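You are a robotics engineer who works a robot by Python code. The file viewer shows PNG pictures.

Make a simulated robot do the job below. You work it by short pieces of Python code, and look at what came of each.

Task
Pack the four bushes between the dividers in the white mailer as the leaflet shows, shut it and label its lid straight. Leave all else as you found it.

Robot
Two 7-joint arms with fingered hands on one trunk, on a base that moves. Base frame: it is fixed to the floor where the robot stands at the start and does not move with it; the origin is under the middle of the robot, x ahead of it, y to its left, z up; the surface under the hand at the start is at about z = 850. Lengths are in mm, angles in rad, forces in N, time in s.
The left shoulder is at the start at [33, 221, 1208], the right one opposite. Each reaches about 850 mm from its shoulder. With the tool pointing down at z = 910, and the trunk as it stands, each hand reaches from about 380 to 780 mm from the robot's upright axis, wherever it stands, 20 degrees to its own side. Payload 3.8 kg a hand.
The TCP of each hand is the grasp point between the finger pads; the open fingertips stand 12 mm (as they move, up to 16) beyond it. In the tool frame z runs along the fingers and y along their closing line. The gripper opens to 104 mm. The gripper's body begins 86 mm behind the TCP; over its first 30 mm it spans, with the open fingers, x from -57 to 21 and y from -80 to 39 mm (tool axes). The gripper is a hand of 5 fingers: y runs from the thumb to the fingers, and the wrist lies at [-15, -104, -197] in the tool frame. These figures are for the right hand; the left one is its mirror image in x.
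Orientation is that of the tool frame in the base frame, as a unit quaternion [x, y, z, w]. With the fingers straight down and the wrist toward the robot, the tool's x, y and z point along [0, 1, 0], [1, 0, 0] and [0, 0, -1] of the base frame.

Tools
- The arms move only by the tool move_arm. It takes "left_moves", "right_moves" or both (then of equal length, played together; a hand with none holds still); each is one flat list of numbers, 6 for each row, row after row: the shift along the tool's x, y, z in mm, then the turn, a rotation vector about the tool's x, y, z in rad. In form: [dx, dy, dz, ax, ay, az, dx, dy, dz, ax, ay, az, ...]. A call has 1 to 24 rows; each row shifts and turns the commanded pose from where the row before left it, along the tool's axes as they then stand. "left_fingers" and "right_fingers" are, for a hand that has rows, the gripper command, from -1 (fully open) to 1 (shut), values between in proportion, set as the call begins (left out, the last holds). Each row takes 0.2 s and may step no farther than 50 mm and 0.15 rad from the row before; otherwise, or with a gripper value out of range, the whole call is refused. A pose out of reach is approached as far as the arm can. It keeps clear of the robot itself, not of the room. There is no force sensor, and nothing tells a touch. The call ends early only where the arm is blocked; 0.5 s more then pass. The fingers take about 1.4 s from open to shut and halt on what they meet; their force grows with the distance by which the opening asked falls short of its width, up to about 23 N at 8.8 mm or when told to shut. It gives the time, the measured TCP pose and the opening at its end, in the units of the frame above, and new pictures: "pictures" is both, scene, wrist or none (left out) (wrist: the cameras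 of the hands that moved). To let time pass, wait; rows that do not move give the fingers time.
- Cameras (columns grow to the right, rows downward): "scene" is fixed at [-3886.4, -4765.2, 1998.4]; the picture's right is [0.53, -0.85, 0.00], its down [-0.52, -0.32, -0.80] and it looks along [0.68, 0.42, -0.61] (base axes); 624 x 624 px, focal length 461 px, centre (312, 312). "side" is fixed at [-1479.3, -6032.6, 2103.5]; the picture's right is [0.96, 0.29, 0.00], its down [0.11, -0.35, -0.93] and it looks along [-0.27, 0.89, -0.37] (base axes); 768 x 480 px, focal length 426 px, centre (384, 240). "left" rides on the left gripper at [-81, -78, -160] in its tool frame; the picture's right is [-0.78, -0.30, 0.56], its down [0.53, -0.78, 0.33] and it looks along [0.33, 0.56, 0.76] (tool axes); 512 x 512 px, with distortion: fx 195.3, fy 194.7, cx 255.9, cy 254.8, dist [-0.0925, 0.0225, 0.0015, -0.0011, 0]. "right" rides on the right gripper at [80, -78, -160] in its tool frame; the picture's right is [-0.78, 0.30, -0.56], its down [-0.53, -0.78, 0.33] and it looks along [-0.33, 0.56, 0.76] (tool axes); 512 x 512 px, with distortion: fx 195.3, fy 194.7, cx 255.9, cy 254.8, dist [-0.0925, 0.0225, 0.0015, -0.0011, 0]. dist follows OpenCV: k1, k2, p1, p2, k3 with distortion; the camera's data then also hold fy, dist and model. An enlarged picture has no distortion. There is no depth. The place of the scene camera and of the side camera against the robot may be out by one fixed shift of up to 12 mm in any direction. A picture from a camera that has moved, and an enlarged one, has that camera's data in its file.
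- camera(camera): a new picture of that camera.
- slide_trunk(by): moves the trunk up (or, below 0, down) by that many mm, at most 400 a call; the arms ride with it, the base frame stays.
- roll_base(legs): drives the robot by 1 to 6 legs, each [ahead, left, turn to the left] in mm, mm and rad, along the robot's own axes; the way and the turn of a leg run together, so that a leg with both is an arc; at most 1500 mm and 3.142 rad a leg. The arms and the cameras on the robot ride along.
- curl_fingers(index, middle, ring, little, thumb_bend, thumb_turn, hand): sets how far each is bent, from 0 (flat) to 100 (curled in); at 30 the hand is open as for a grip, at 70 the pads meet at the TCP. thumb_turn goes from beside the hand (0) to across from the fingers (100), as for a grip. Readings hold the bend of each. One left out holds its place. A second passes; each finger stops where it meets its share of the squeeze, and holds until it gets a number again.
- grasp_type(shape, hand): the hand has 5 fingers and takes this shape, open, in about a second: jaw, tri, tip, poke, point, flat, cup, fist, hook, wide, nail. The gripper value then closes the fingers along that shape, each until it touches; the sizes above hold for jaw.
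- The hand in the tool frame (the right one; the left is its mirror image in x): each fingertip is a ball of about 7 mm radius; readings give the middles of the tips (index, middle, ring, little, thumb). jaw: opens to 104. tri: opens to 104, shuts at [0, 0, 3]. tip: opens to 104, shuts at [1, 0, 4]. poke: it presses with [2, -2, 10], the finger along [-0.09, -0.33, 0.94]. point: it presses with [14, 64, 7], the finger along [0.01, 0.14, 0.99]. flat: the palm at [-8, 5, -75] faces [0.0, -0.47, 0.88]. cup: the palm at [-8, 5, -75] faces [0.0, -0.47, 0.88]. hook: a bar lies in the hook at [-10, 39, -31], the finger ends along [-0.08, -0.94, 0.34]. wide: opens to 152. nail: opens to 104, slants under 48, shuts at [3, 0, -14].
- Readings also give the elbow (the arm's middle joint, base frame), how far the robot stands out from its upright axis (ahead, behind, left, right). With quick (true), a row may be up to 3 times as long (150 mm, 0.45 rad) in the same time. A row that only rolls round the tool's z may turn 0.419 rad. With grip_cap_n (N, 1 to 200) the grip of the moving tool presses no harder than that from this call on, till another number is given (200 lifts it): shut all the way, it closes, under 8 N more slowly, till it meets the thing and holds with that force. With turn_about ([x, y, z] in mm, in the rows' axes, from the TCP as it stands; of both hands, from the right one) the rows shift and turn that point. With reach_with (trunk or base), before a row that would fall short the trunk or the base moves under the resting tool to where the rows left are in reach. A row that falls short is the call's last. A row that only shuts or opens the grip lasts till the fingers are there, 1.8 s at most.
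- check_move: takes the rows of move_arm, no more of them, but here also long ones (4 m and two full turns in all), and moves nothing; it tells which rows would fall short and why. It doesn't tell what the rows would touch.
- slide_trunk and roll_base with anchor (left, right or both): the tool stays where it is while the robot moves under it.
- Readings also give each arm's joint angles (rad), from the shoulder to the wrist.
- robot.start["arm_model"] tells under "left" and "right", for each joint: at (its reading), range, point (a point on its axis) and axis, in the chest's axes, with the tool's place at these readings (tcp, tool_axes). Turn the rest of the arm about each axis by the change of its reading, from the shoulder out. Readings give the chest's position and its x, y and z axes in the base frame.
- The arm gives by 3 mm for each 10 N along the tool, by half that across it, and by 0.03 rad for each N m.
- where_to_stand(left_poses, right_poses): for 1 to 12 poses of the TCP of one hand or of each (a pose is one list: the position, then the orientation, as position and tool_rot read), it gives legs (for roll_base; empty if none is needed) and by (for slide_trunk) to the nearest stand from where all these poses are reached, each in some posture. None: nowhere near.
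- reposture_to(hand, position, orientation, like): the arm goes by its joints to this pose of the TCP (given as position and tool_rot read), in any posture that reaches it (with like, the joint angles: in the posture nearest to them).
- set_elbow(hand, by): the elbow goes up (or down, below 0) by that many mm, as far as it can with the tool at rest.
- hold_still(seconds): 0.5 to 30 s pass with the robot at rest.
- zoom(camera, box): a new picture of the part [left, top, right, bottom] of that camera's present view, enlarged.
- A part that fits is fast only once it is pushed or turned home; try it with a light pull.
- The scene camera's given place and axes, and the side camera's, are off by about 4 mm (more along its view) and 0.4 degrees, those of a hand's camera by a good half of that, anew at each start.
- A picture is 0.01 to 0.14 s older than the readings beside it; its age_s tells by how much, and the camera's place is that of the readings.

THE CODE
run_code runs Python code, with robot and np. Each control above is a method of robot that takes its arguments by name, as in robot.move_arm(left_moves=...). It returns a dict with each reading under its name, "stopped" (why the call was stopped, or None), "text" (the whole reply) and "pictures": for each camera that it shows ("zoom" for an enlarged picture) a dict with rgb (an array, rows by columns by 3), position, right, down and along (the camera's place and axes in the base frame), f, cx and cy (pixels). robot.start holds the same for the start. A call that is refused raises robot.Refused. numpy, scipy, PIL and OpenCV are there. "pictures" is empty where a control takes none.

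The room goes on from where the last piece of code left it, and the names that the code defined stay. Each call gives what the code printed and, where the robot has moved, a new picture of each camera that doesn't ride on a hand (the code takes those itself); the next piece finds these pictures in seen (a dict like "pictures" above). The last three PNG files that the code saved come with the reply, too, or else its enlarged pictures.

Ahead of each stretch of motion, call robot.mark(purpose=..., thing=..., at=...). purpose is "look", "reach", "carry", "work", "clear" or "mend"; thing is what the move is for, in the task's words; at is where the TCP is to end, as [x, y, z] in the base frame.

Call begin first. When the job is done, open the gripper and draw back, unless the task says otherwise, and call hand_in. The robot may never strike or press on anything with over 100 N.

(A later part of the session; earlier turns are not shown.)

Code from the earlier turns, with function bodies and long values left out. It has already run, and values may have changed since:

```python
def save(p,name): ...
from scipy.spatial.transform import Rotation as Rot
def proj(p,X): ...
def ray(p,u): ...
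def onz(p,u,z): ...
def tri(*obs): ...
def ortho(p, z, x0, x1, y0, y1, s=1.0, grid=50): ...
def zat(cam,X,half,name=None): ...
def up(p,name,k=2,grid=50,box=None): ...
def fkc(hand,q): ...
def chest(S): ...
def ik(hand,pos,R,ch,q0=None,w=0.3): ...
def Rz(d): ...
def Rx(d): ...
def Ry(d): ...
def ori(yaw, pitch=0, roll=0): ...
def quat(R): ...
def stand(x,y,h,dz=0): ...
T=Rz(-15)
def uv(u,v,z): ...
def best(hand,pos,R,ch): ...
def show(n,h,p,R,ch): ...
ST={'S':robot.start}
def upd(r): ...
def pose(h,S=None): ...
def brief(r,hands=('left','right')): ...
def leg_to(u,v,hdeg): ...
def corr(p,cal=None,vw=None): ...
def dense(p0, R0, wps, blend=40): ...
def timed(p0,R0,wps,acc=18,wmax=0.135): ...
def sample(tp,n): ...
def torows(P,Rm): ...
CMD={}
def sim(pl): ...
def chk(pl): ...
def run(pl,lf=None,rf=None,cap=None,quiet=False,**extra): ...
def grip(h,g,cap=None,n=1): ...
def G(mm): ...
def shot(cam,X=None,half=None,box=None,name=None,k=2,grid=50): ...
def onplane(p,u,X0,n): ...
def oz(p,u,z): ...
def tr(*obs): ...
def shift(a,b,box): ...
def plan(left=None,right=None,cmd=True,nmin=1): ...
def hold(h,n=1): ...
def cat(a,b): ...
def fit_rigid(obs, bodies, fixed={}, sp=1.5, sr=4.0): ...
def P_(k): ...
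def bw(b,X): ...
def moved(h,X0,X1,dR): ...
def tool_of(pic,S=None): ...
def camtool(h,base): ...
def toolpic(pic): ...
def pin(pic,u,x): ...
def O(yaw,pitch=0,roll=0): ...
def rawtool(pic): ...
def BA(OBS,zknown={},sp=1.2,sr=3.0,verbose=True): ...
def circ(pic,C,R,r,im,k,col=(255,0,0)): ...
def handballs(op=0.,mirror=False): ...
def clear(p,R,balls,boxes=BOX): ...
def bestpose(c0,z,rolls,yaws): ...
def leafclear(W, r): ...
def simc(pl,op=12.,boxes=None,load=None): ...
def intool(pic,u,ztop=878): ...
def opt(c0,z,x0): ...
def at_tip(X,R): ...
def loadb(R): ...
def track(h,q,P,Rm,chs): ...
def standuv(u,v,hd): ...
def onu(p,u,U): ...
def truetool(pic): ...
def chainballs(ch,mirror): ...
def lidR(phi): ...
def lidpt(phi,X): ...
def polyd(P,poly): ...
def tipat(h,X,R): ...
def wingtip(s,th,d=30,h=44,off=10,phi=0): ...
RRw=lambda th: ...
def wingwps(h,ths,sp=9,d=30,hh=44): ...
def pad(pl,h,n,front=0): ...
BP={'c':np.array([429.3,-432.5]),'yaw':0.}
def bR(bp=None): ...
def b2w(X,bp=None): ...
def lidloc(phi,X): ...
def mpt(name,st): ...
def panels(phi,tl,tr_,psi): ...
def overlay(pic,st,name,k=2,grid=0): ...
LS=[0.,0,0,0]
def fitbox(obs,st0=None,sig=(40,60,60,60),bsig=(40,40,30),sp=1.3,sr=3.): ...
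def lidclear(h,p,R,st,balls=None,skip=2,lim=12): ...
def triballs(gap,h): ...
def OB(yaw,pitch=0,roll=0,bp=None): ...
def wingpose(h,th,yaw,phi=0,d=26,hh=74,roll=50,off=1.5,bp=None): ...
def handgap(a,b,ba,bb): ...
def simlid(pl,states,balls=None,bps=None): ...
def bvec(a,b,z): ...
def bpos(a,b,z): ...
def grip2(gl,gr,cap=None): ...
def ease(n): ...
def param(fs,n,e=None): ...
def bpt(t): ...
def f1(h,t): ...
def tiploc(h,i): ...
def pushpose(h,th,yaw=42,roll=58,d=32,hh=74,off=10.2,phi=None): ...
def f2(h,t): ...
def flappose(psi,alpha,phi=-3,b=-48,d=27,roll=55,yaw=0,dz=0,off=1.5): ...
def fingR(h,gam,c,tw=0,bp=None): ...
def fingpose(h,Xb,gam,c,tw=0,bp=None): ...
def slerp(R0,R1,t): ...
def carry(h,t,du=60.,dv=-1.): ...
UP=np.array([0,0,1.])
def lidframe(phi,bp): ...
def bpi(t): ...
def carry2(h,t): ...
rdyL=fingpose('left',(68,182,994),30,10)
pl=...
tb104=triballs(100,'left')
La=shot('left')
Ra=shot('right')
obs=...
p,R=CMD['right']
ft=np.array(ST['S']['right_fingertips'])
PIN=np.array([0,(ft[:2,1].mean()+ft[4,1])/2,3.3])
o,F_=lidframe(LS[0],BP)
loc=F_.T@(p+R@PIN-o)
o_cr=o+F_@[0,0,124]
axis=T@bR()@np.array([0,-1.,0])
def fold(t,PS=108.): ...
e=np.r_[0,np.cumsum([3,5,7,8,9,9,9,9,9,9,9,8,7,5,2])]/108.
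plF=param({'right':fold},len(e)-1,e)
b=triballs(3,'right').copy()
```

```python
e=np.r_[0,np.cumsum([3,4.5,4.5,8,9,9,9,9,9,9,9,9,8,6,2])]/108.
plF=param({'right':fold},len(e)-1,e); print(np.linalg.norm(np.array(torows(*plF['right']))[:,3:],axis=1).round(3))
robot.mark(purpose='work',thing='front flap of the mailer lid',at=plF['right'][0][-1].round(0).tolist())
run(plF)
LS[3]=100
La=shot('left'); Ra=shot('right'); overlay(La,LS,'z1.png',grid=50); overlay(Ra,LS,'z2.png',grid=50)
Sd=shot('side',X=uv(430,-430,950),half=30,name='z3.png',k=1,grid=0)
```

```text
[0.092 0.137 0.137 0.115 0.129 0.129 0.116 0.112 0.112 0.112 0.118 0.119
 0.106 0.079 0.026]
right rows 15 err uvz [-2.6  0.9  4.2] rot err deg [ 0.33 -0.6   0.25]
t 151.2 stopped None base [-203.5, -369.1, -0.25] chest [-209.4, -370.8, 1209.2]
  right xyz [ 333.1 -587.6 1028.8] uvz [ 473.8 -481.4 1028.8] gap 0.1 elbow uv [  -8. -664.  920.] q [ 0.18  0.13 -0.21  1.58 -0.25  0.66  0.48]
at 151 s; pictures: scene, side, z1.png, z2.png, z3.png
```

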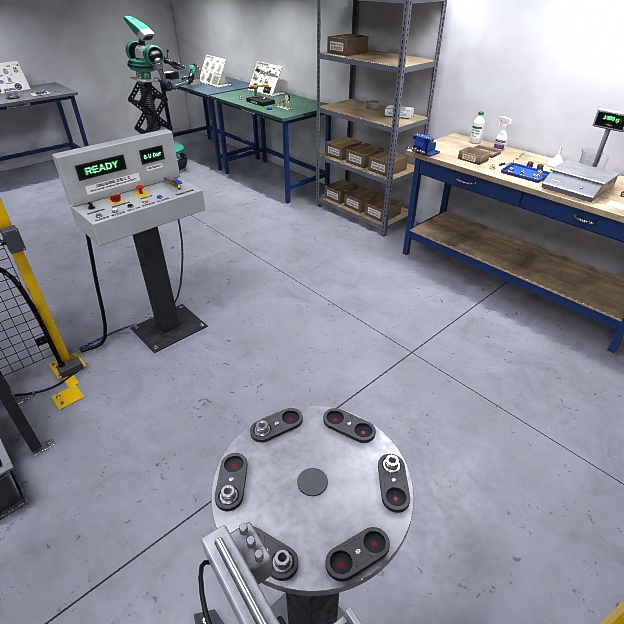

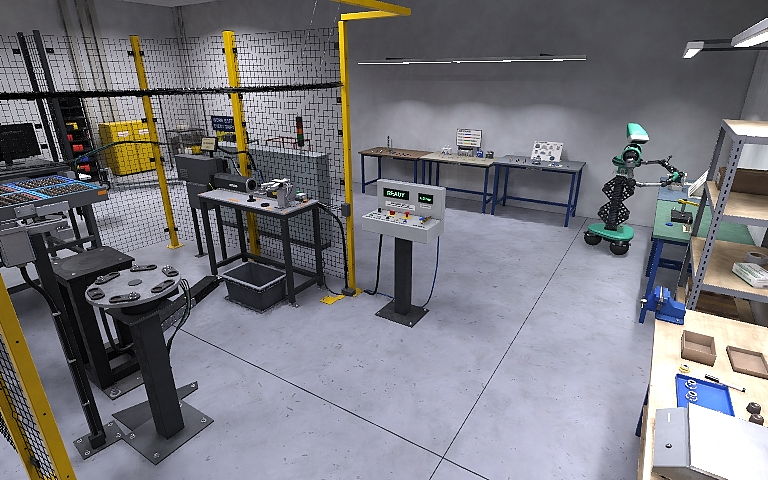

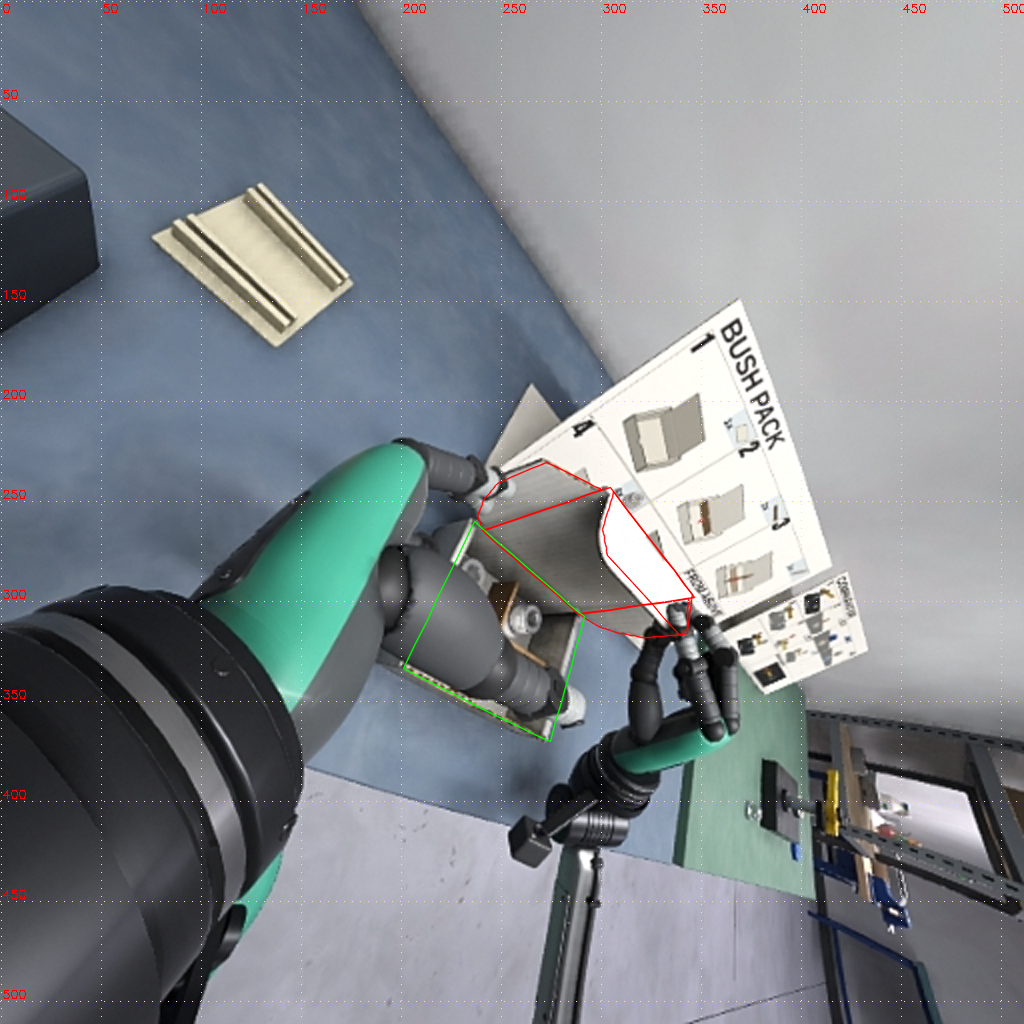

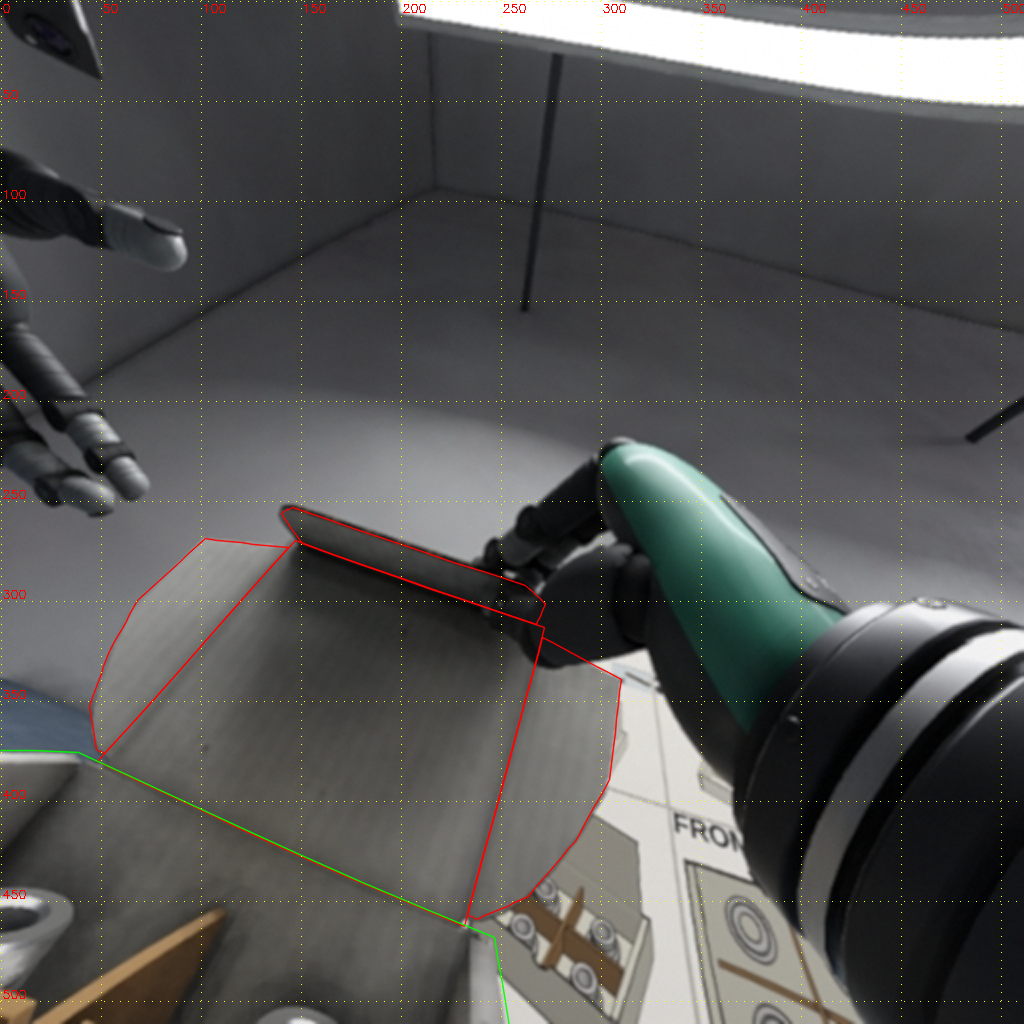

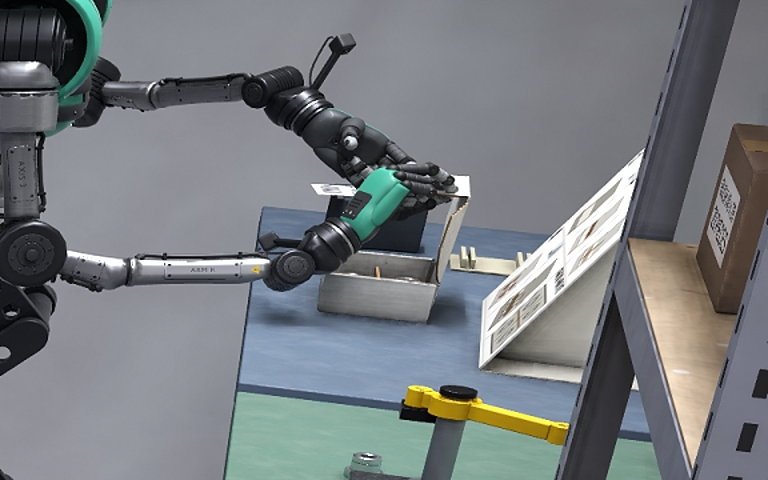

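```python
robot.mark(purpose='reach',thing='left wing of the mailer lid',at=CMD['left'][0].round(0).tolist())
r=upd(robot.curl_fingers(index=0,middle=95,ring=95,little=95,thumb_bend=30,thumb_turn=0,hand='left'))
print(r['left_fingertips'],r['left_bend'],r['t'] if 't' in r else '',T.T@(pose('right')[0]-CMD['right'][0]))
La=shot('left',name='z1.png'); Ra=shot('right',box=[0,60,300,360],name='z2.png',grid=0)
Sd=shot('side',X=uv(430,-430,950),half=30,name='z3.png',k=1,grid=0)
```

```text
[[-9.7, 74.5, -5.7], [11.6, 29.0, 3.0], [24.5, -13.7, -53.4], [35.7, -12.6, -60.5], [-22.6, -62.2, -0.6]] [19.0, 54.0, 95.0, 95.0, 18.0, 86.0] 152.5 [-2.26280243  0.69162523  3.74116553]
at 152 s; pictures: scene, side, z1.png, z2.png, z3.png
```

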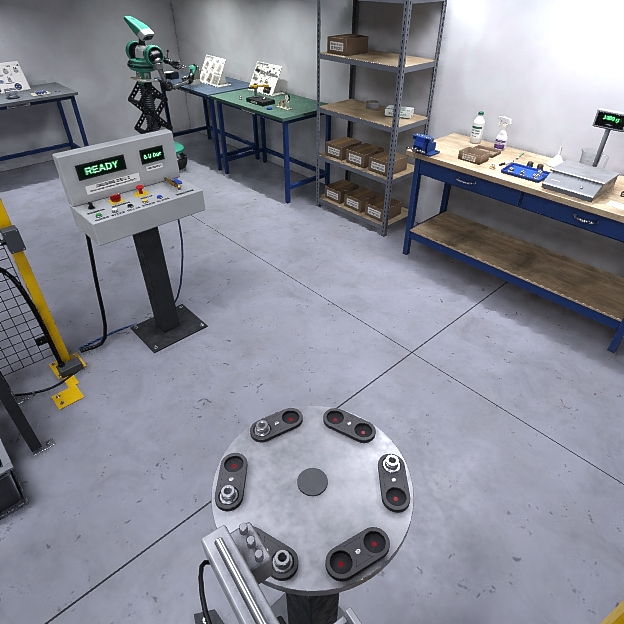

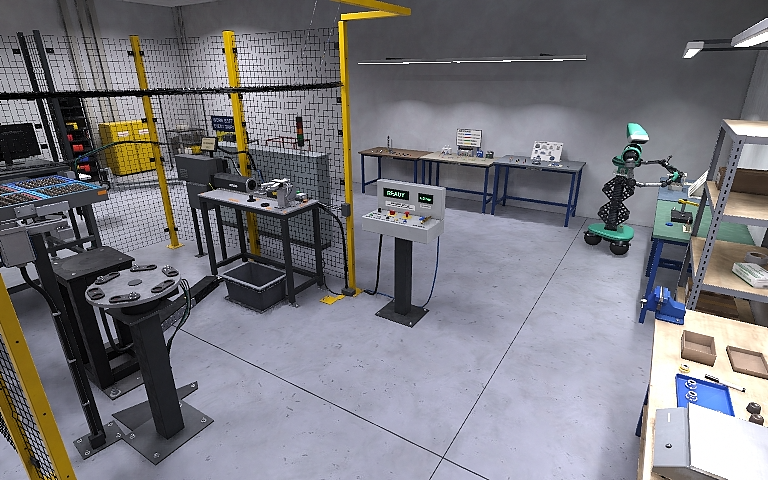

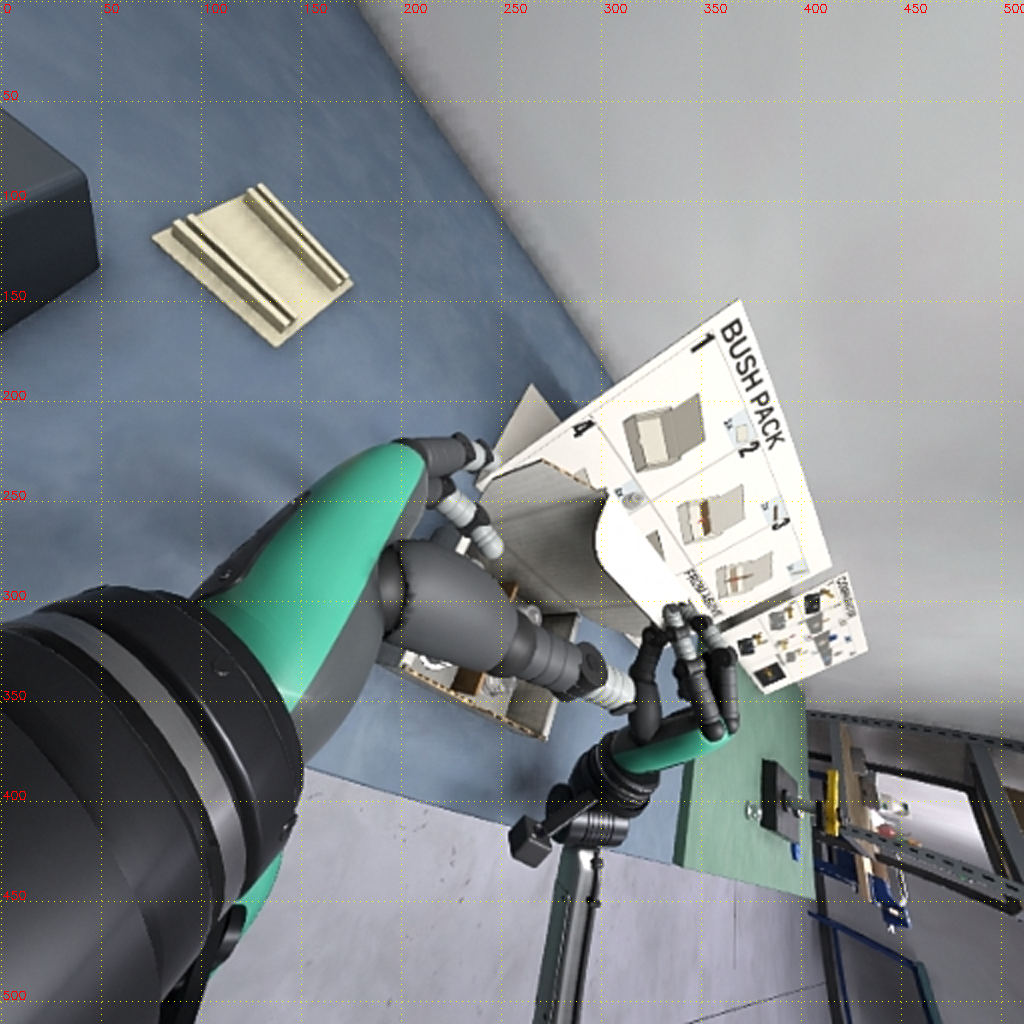

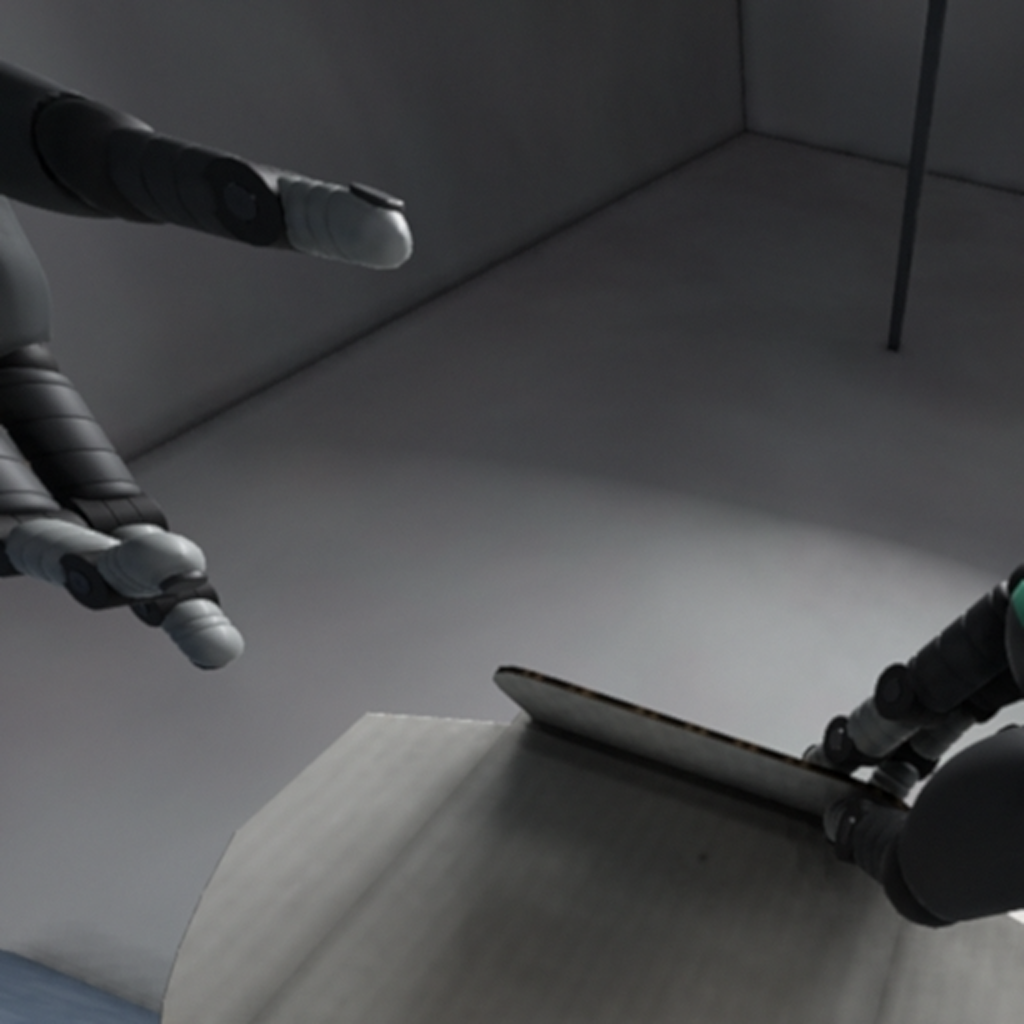

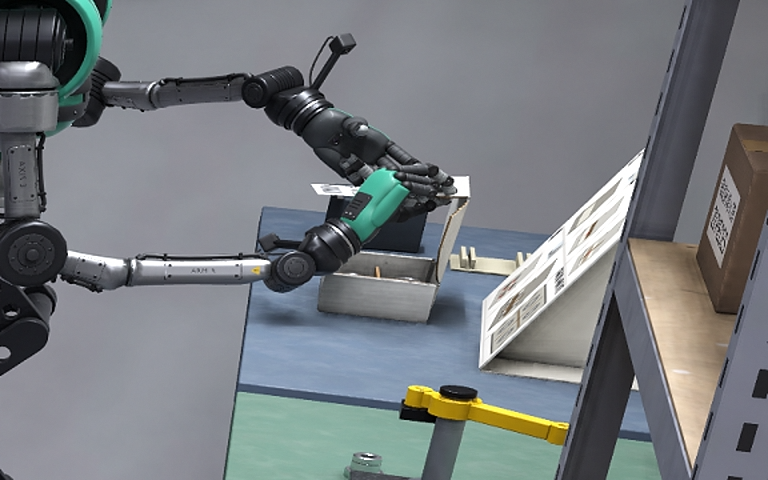

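```python
pR,RR=CMD['right']; rdyR=fingpose('right',(64,-182,994),30,10)
pl=plan(right=[(pR+bvec(-1,0,6),RR,2.5),(pR+bvec(-30,-22,8),slerp(RR,rdyR[1],.15),18),(rdyR[0],rdyR[1],25)])
for i,(p,R) in enumerate(zip(*pl['right'])):
    g=min(100,3+max(0,i-1)*14); print(i,(bR().T@(T.T@p-np.r_[BP['c'],0])).round(0),[lidclear('right',p,R,(-6,7,19,w),triballs(g,'right')) for w in(30,72)],handgap(CMD['left'],(p,R),tb104,triballs(g,'right')))
sim(pl)
```

```text
0 [  50.  -51. 1025.] [{'lid': (10.8, 'mid0'), 'flap': (7.7, 'mid0')}, {'lid': (10.8, 'mid0'), 'flap': (-8.5, 'mid4')}] 160.2
1 [  50.  -51. 1027.] [{'lid': (11.7, 'mid0'), 'flap': (7.1, 'mid0')}, {'lid': (11.7, 'mid0'), 'flap': (-8.2, 'mid3')}] 160.0
2 [  49.  -52. 1029.] [{'flap': (4.6, 'mid0')}, {'flap': (-8.2, 'idx3')}] 160.0
3 [  47.  -53. 1030.] [{'flap': (3.0, 'mid0')}, {'flap': (-2.4, 'idx0')}] 161.3
4 [  44.  -56. 1031.] [{'flap': (2.3, 'mid0')}, {'flap': (3.9, 'idx0')}] 163.9
5 [  33.  -64. 1032.] [{'flap': (9.4, 'mid0')}, {'flap': (10.7, 'idx0')}] 171.2
6 [  25.  -70. 1032.] [{}, {}] 175.2
7 [  20.  -75. 1032.] [{}, {}] 172.4
8 [  16.  -79. 1032.] [{}, {}] 168.9
9 [  12.  -84. 1031.] [{}, {}] 165.6
10 [   9.  -88. 1031.] [{}, {}] 163.0
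11 [   5.  -92. 1031.] [{}, {}] 161.0
12 [   2.  -95. 1030.] [{}, {}] 159.9
13 [  -1.  -99. 1030.] [{}, {}] 159.8
14 [  -4. -103. 1029.] [{}, {}] 160.6
15 [  -7. -107. 1029.] [{}, {}] 162.4
16 [ -10. -110. 1029.] [{}, {}] 165.3
17 [ -13. -114. 1028.] [{}, {}] 169.2
18 [ -17. -118. 1028.] [{}, {}] 174.0
19 [ -20. -121. 1028.] [{}, {}] 179.6
20 [ -22. -124. 1027.] [{}, {}] 183.7
right rows 20 ik err 0.0 margin 0.26 j 4 elbow low [ -49. -678.  917.] end [ -34. -732.  932.] [ 0.08  0.34  0.09  2.2   0.84 -1.13  1.48]
at 152 s; pictures: none, as the robot has not moved
```

```python
robot.mark(purpose='reach',thing='right wing of the mailer lid',at=rdyR[0].round(0).tolist())
r=run(pl,rf=-1)
print(r['left_fingertips'],r['left_bend'])
LS[3]=72
La=shot('left'); Ra=shot('right'); overlay(La,LS,'z1.png',grid=50); overlay(Ra,LS,'z2.png',grid=50)
Sd=shot('side',X=uv(430,-430,950),half=30,name='z3.png',k=1,grid=0)
```

```text
right rows 20 err uvz [-0.  -0.5  1.1] rot err deg [ 0.13 -0.12  0.17]
t 157.0 stopped None base [-203.5, -369.1, -0.25] chest [-207.8, -370.7, 1209.9]
  right xyz [ 246.4 -640.1 1028.4] uvz [ 403.7 -554.5 1028.4] gap 101.3 elbow uv [ -34. -729.  930.] q [ 0.08  0.33  0.1   2.2   0.85 -1.14  1.47]
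[[-9.9, 84.4, -12.3], [9.2, -11.8, -49.4], [24.5, -13.7, -53.4], [35.0, -13.4, -59.7], [-90.3, -48.0, -39.3]] [10.0, 95.0, 95.0, 95.0, 30.0, 33.0]
at 157 s; pictures: scene, side, z1.png, z2.png, z3.png
```

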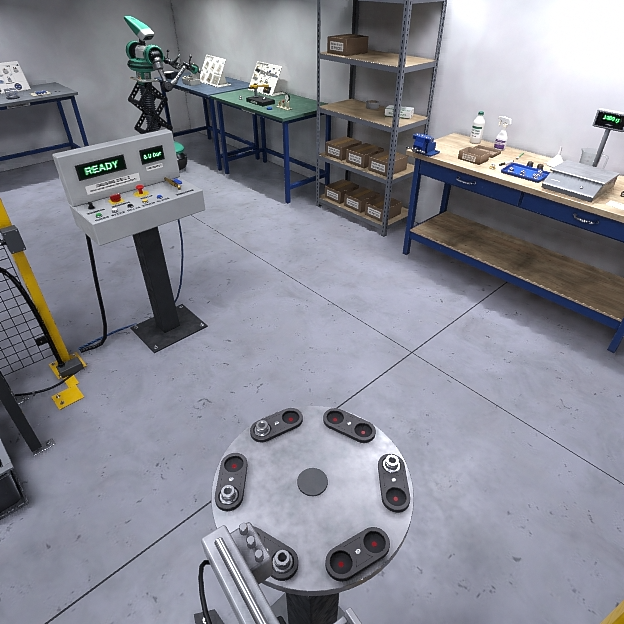

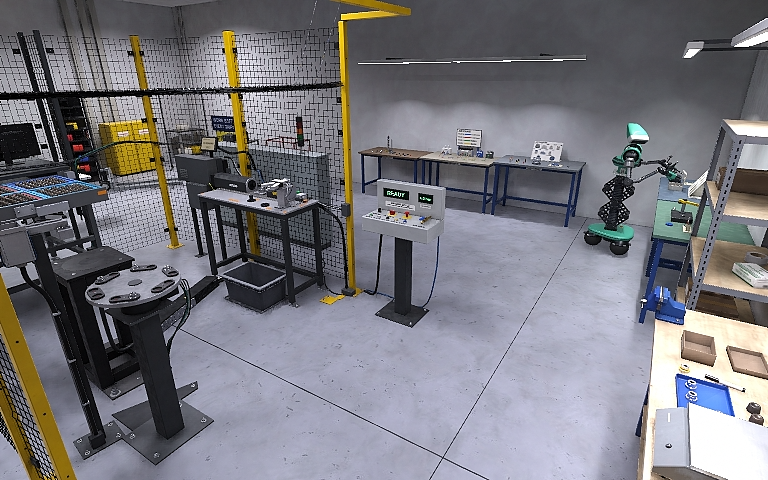

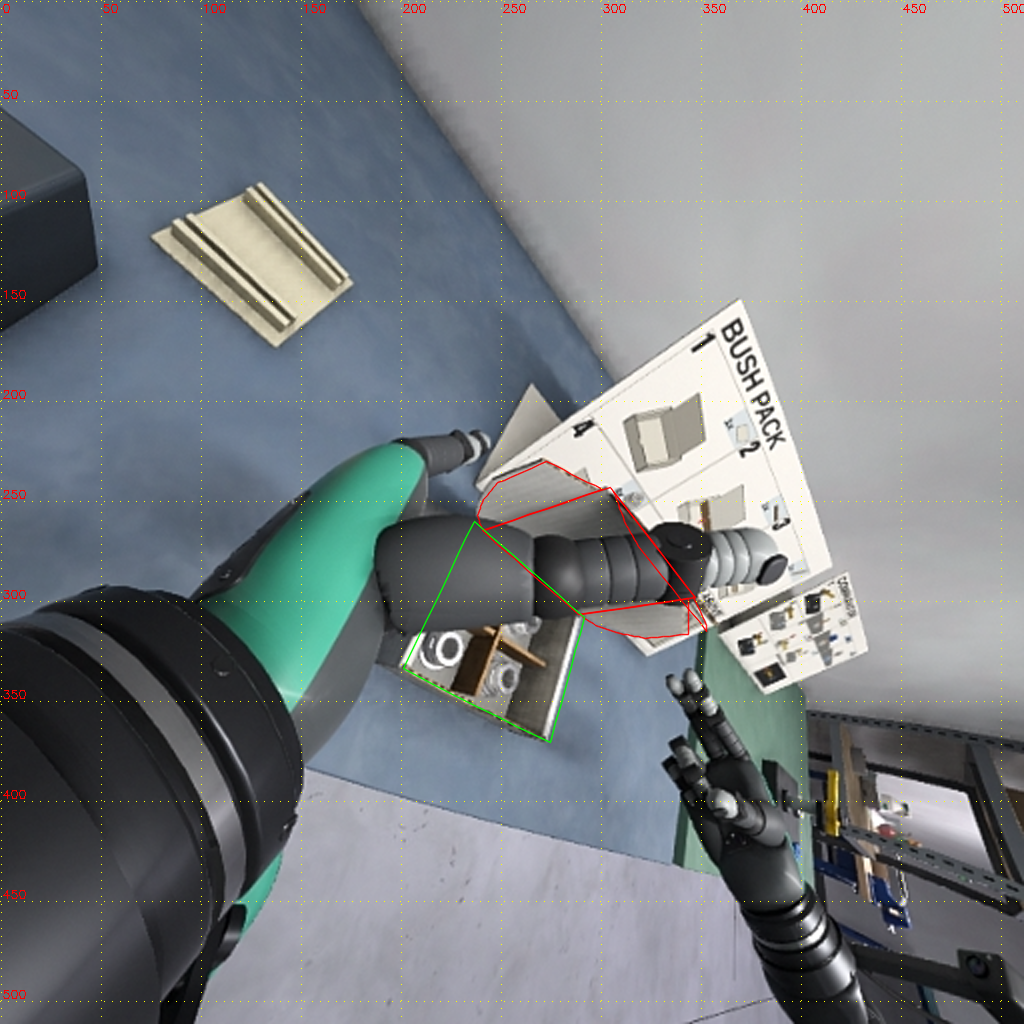

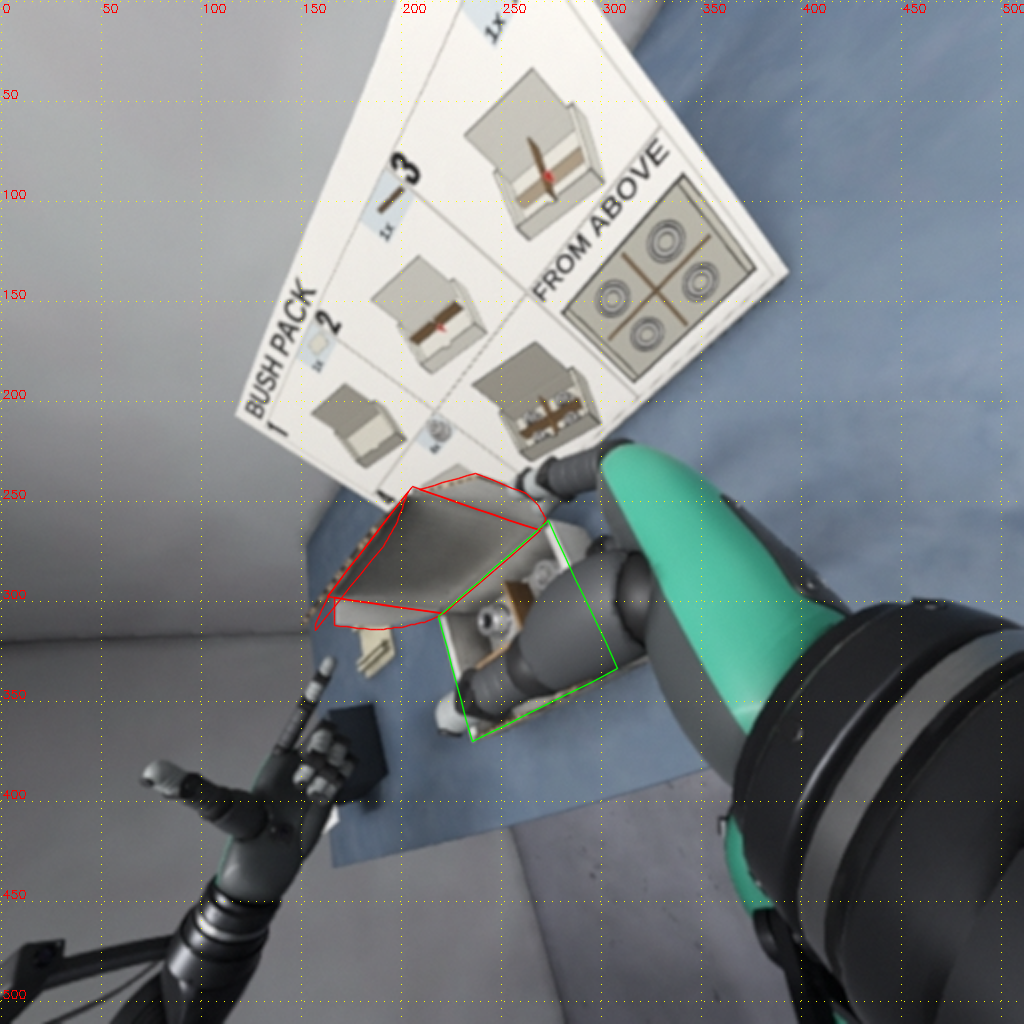

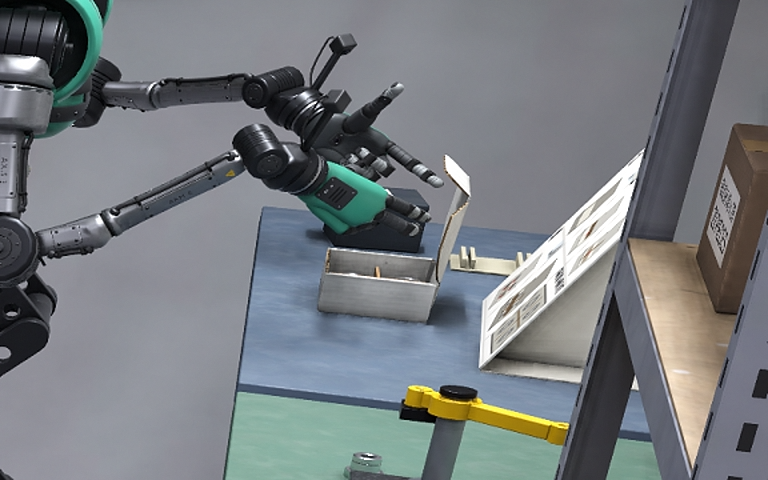

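```python
Ra=shot('right',box=[135,210,305,380],name='z1.png',k=2,grid=50); La=shot('left',box=[220,210,390,380],name='z2.png',k=2,grid=50)
Sd=shot('side',X=uv(470,-430,970),half=16,name='z3.png',k=1,grid=50)
```

```text
at 157 s; pictures: z1.png, z2.png, z3.png
```

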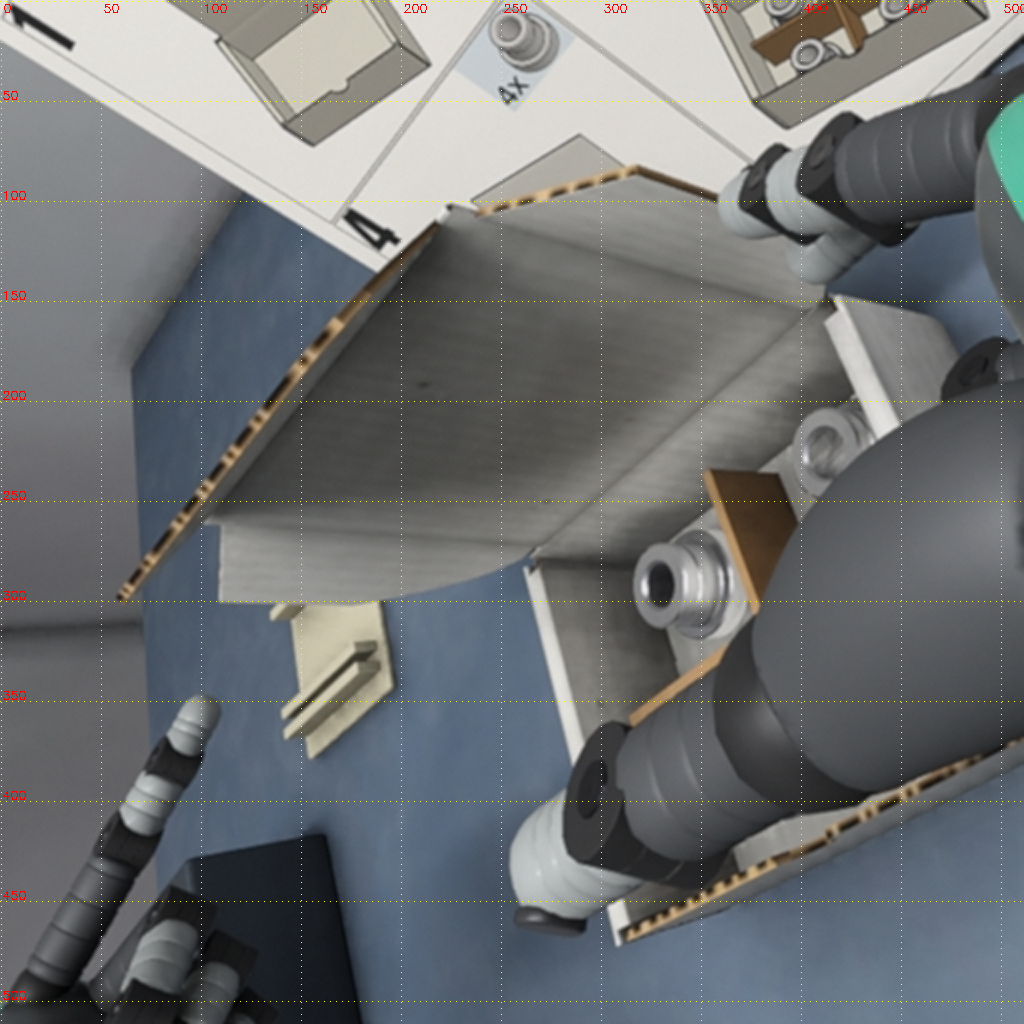

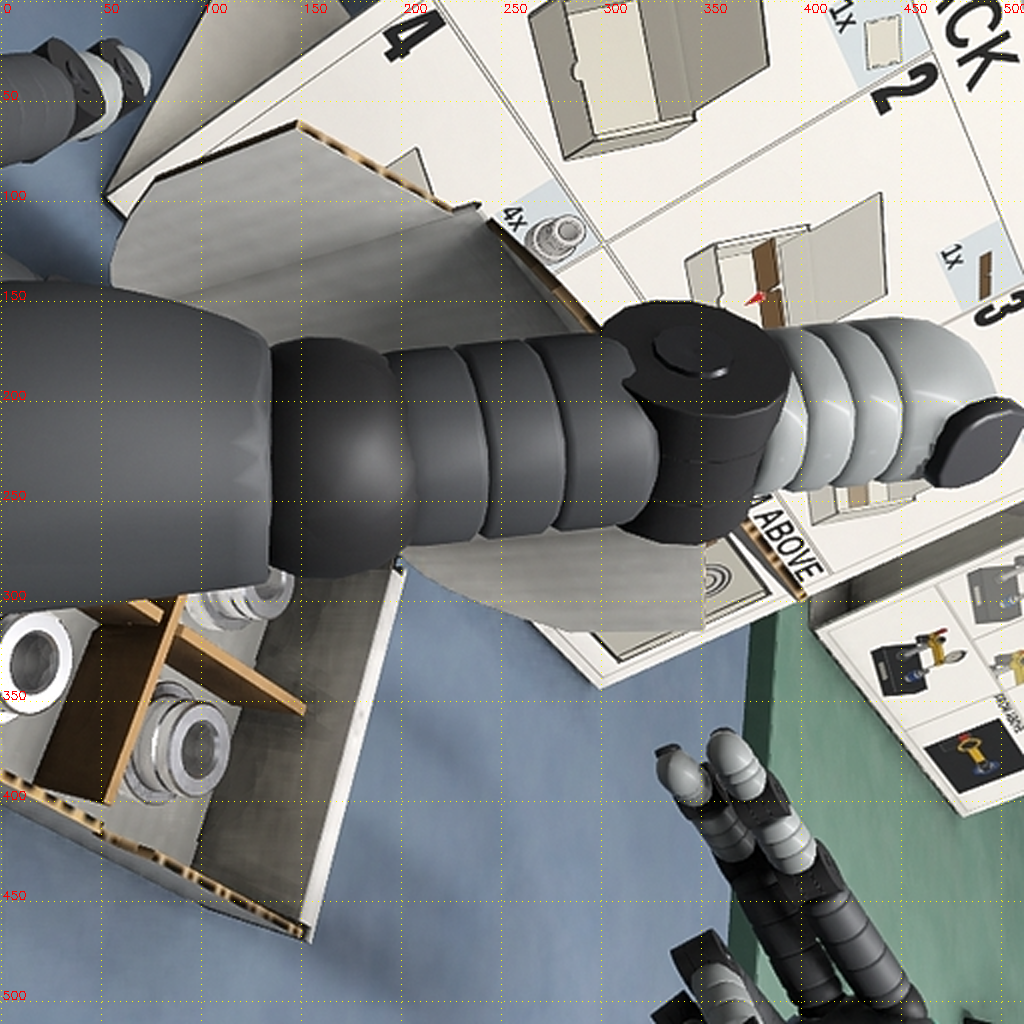

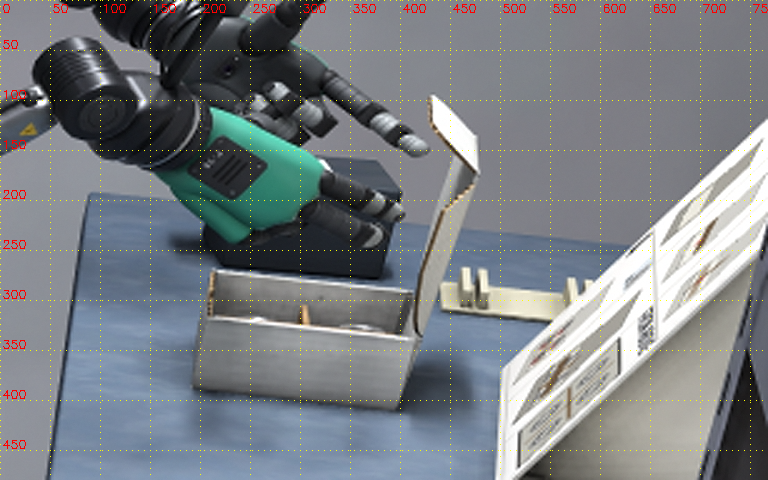

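```python
LS[3]=62
obs=[(Ra,(308,472),'oFL'),(Ra,(262,283),'oBL'),(Ra,(419,147),'oBR'),(Ra,(226,106),('lid',-78,124)),(Ra,(102,260),('lid',78,124)),(Ra,(317,86),('wR',43,102)),(Ra,(110,300),('wL',43,102)),(Ra,(62,299),('flap',61,44)),
     (La,(156,471),'oFR'),(La,(203,284),'oBR'),(La,(238,105),('lid',78,124)),(La,(149,64),('wL',43,102)),(La,(79,90),('wL',43,58)),(La,(351,314),('wR',43,102)),(La,(400,299),('flap',-61,44))]
fitbox(obs,sig=(10,30,30,30))
overlay(Ra,LS,'z1.png'); overlay(La,LS,'z2.png')
print(ST['S']['text'][:700])
```

```text
res [0.9 0.8 0.7 1.7 0.9 0.2 0.3 0.8 0.9 0.2 1.5 0.5 1.1 1.3 0.6]
box [ 426.7 -430.1   -0.7] phi,wL,wR,flap [-7.2  4.9 21.1 56.3] [[0.9, -0.2, -0.8, -0.2, 4.0, 0.3], [-0.9, -0.2, -0.8, -0.2, -2.7, -0.3]]
t: 157.0
left_position: [315.0, -405.0, 1027.6]
left_tool_rot: [0.373, 0.673, -0.537, 0.347]
left_finger_gap: 141.8
left_shape: fingers
left_bend: [10.0, 95.0, 95.0, 95.0, 30.0, 33.0]
left_fingertips: [[-9.9, 84.4, -12.3], [9.2, -11.8, -49.4], [24.5, -13.7, -53.4], [35.0, -13.4, -59.7], [-90.3, -48.0, -39.3]]
left_joint angles: [0.347, 0.934, -0.456, 2.173, 0.796, -0.693, 2.07]
left_elbow: [12.8, 36.3, 1036.3]
right_position: [246.4, -640.1, 1028.4]
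right_tool_rot: [0.748, 0.181, 0.477, -0.425]
right_finger_gap: 101.3
right_shape: tri
right_bend: [30.0, 30.0, 95.0, 96.0, 32.0, 97.0]
right_fingertips: [[8.1, 58.1, 2.6], [-8.8, 58.7, 4.4], [-25.4, -7.0, -55.5], [-36.5, -7.6, -61.8], [-0.5, -58
at 157 s; pictures: z1.png, z2.png
```

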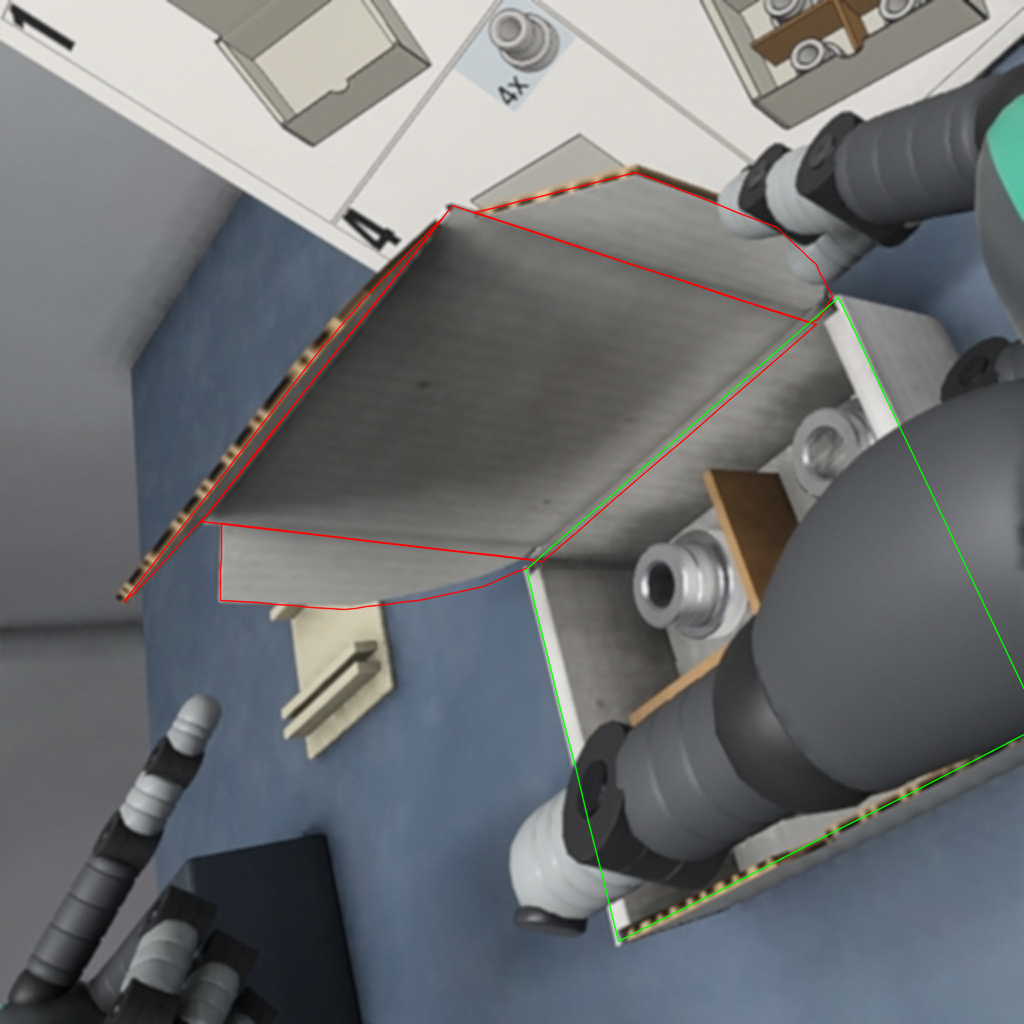

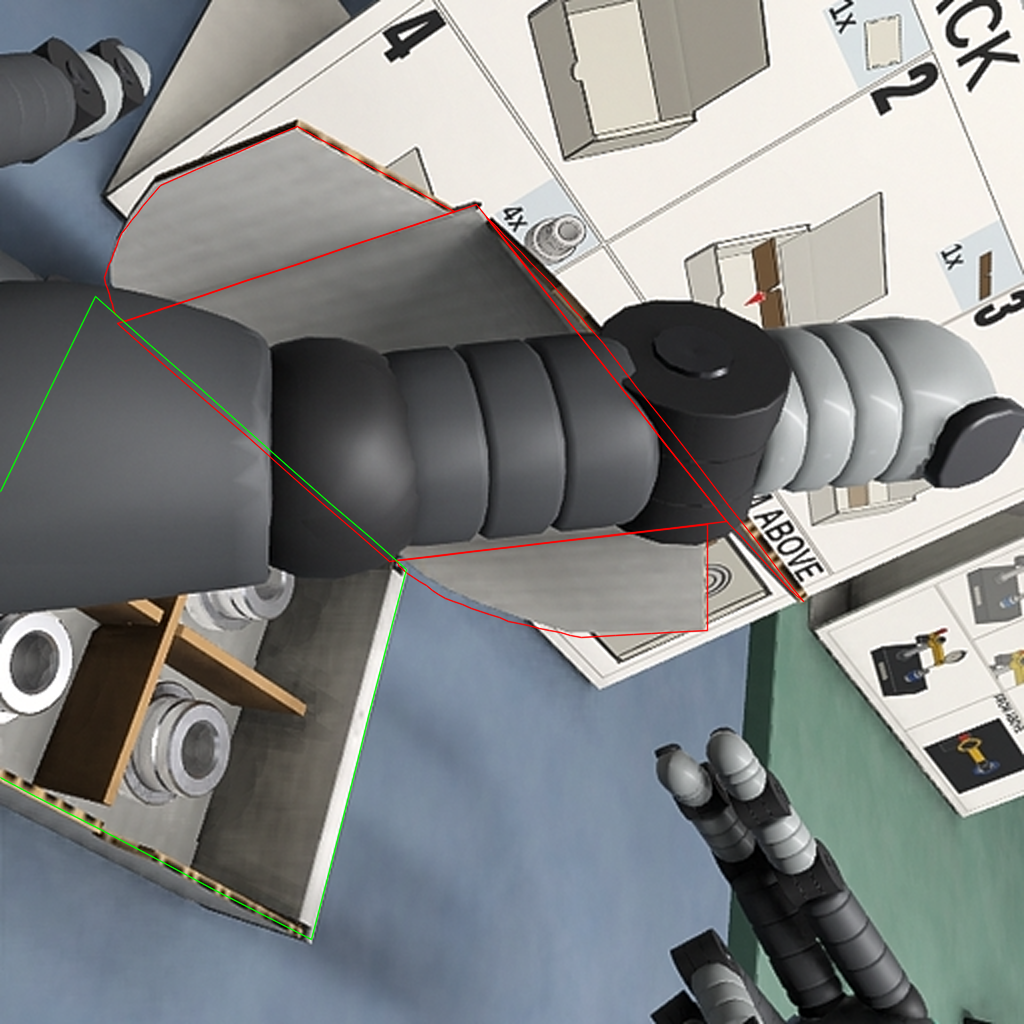

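```python
Lz=shot('left',box=[185,195,265,275],name='z1.png',k=2,grid=50)
Rz_=shot('right',box=[110,310,200,400],name='z2.png',k=2,grid=50)
```

```text
at 157 s; pictures: z1.png, z2.png
```

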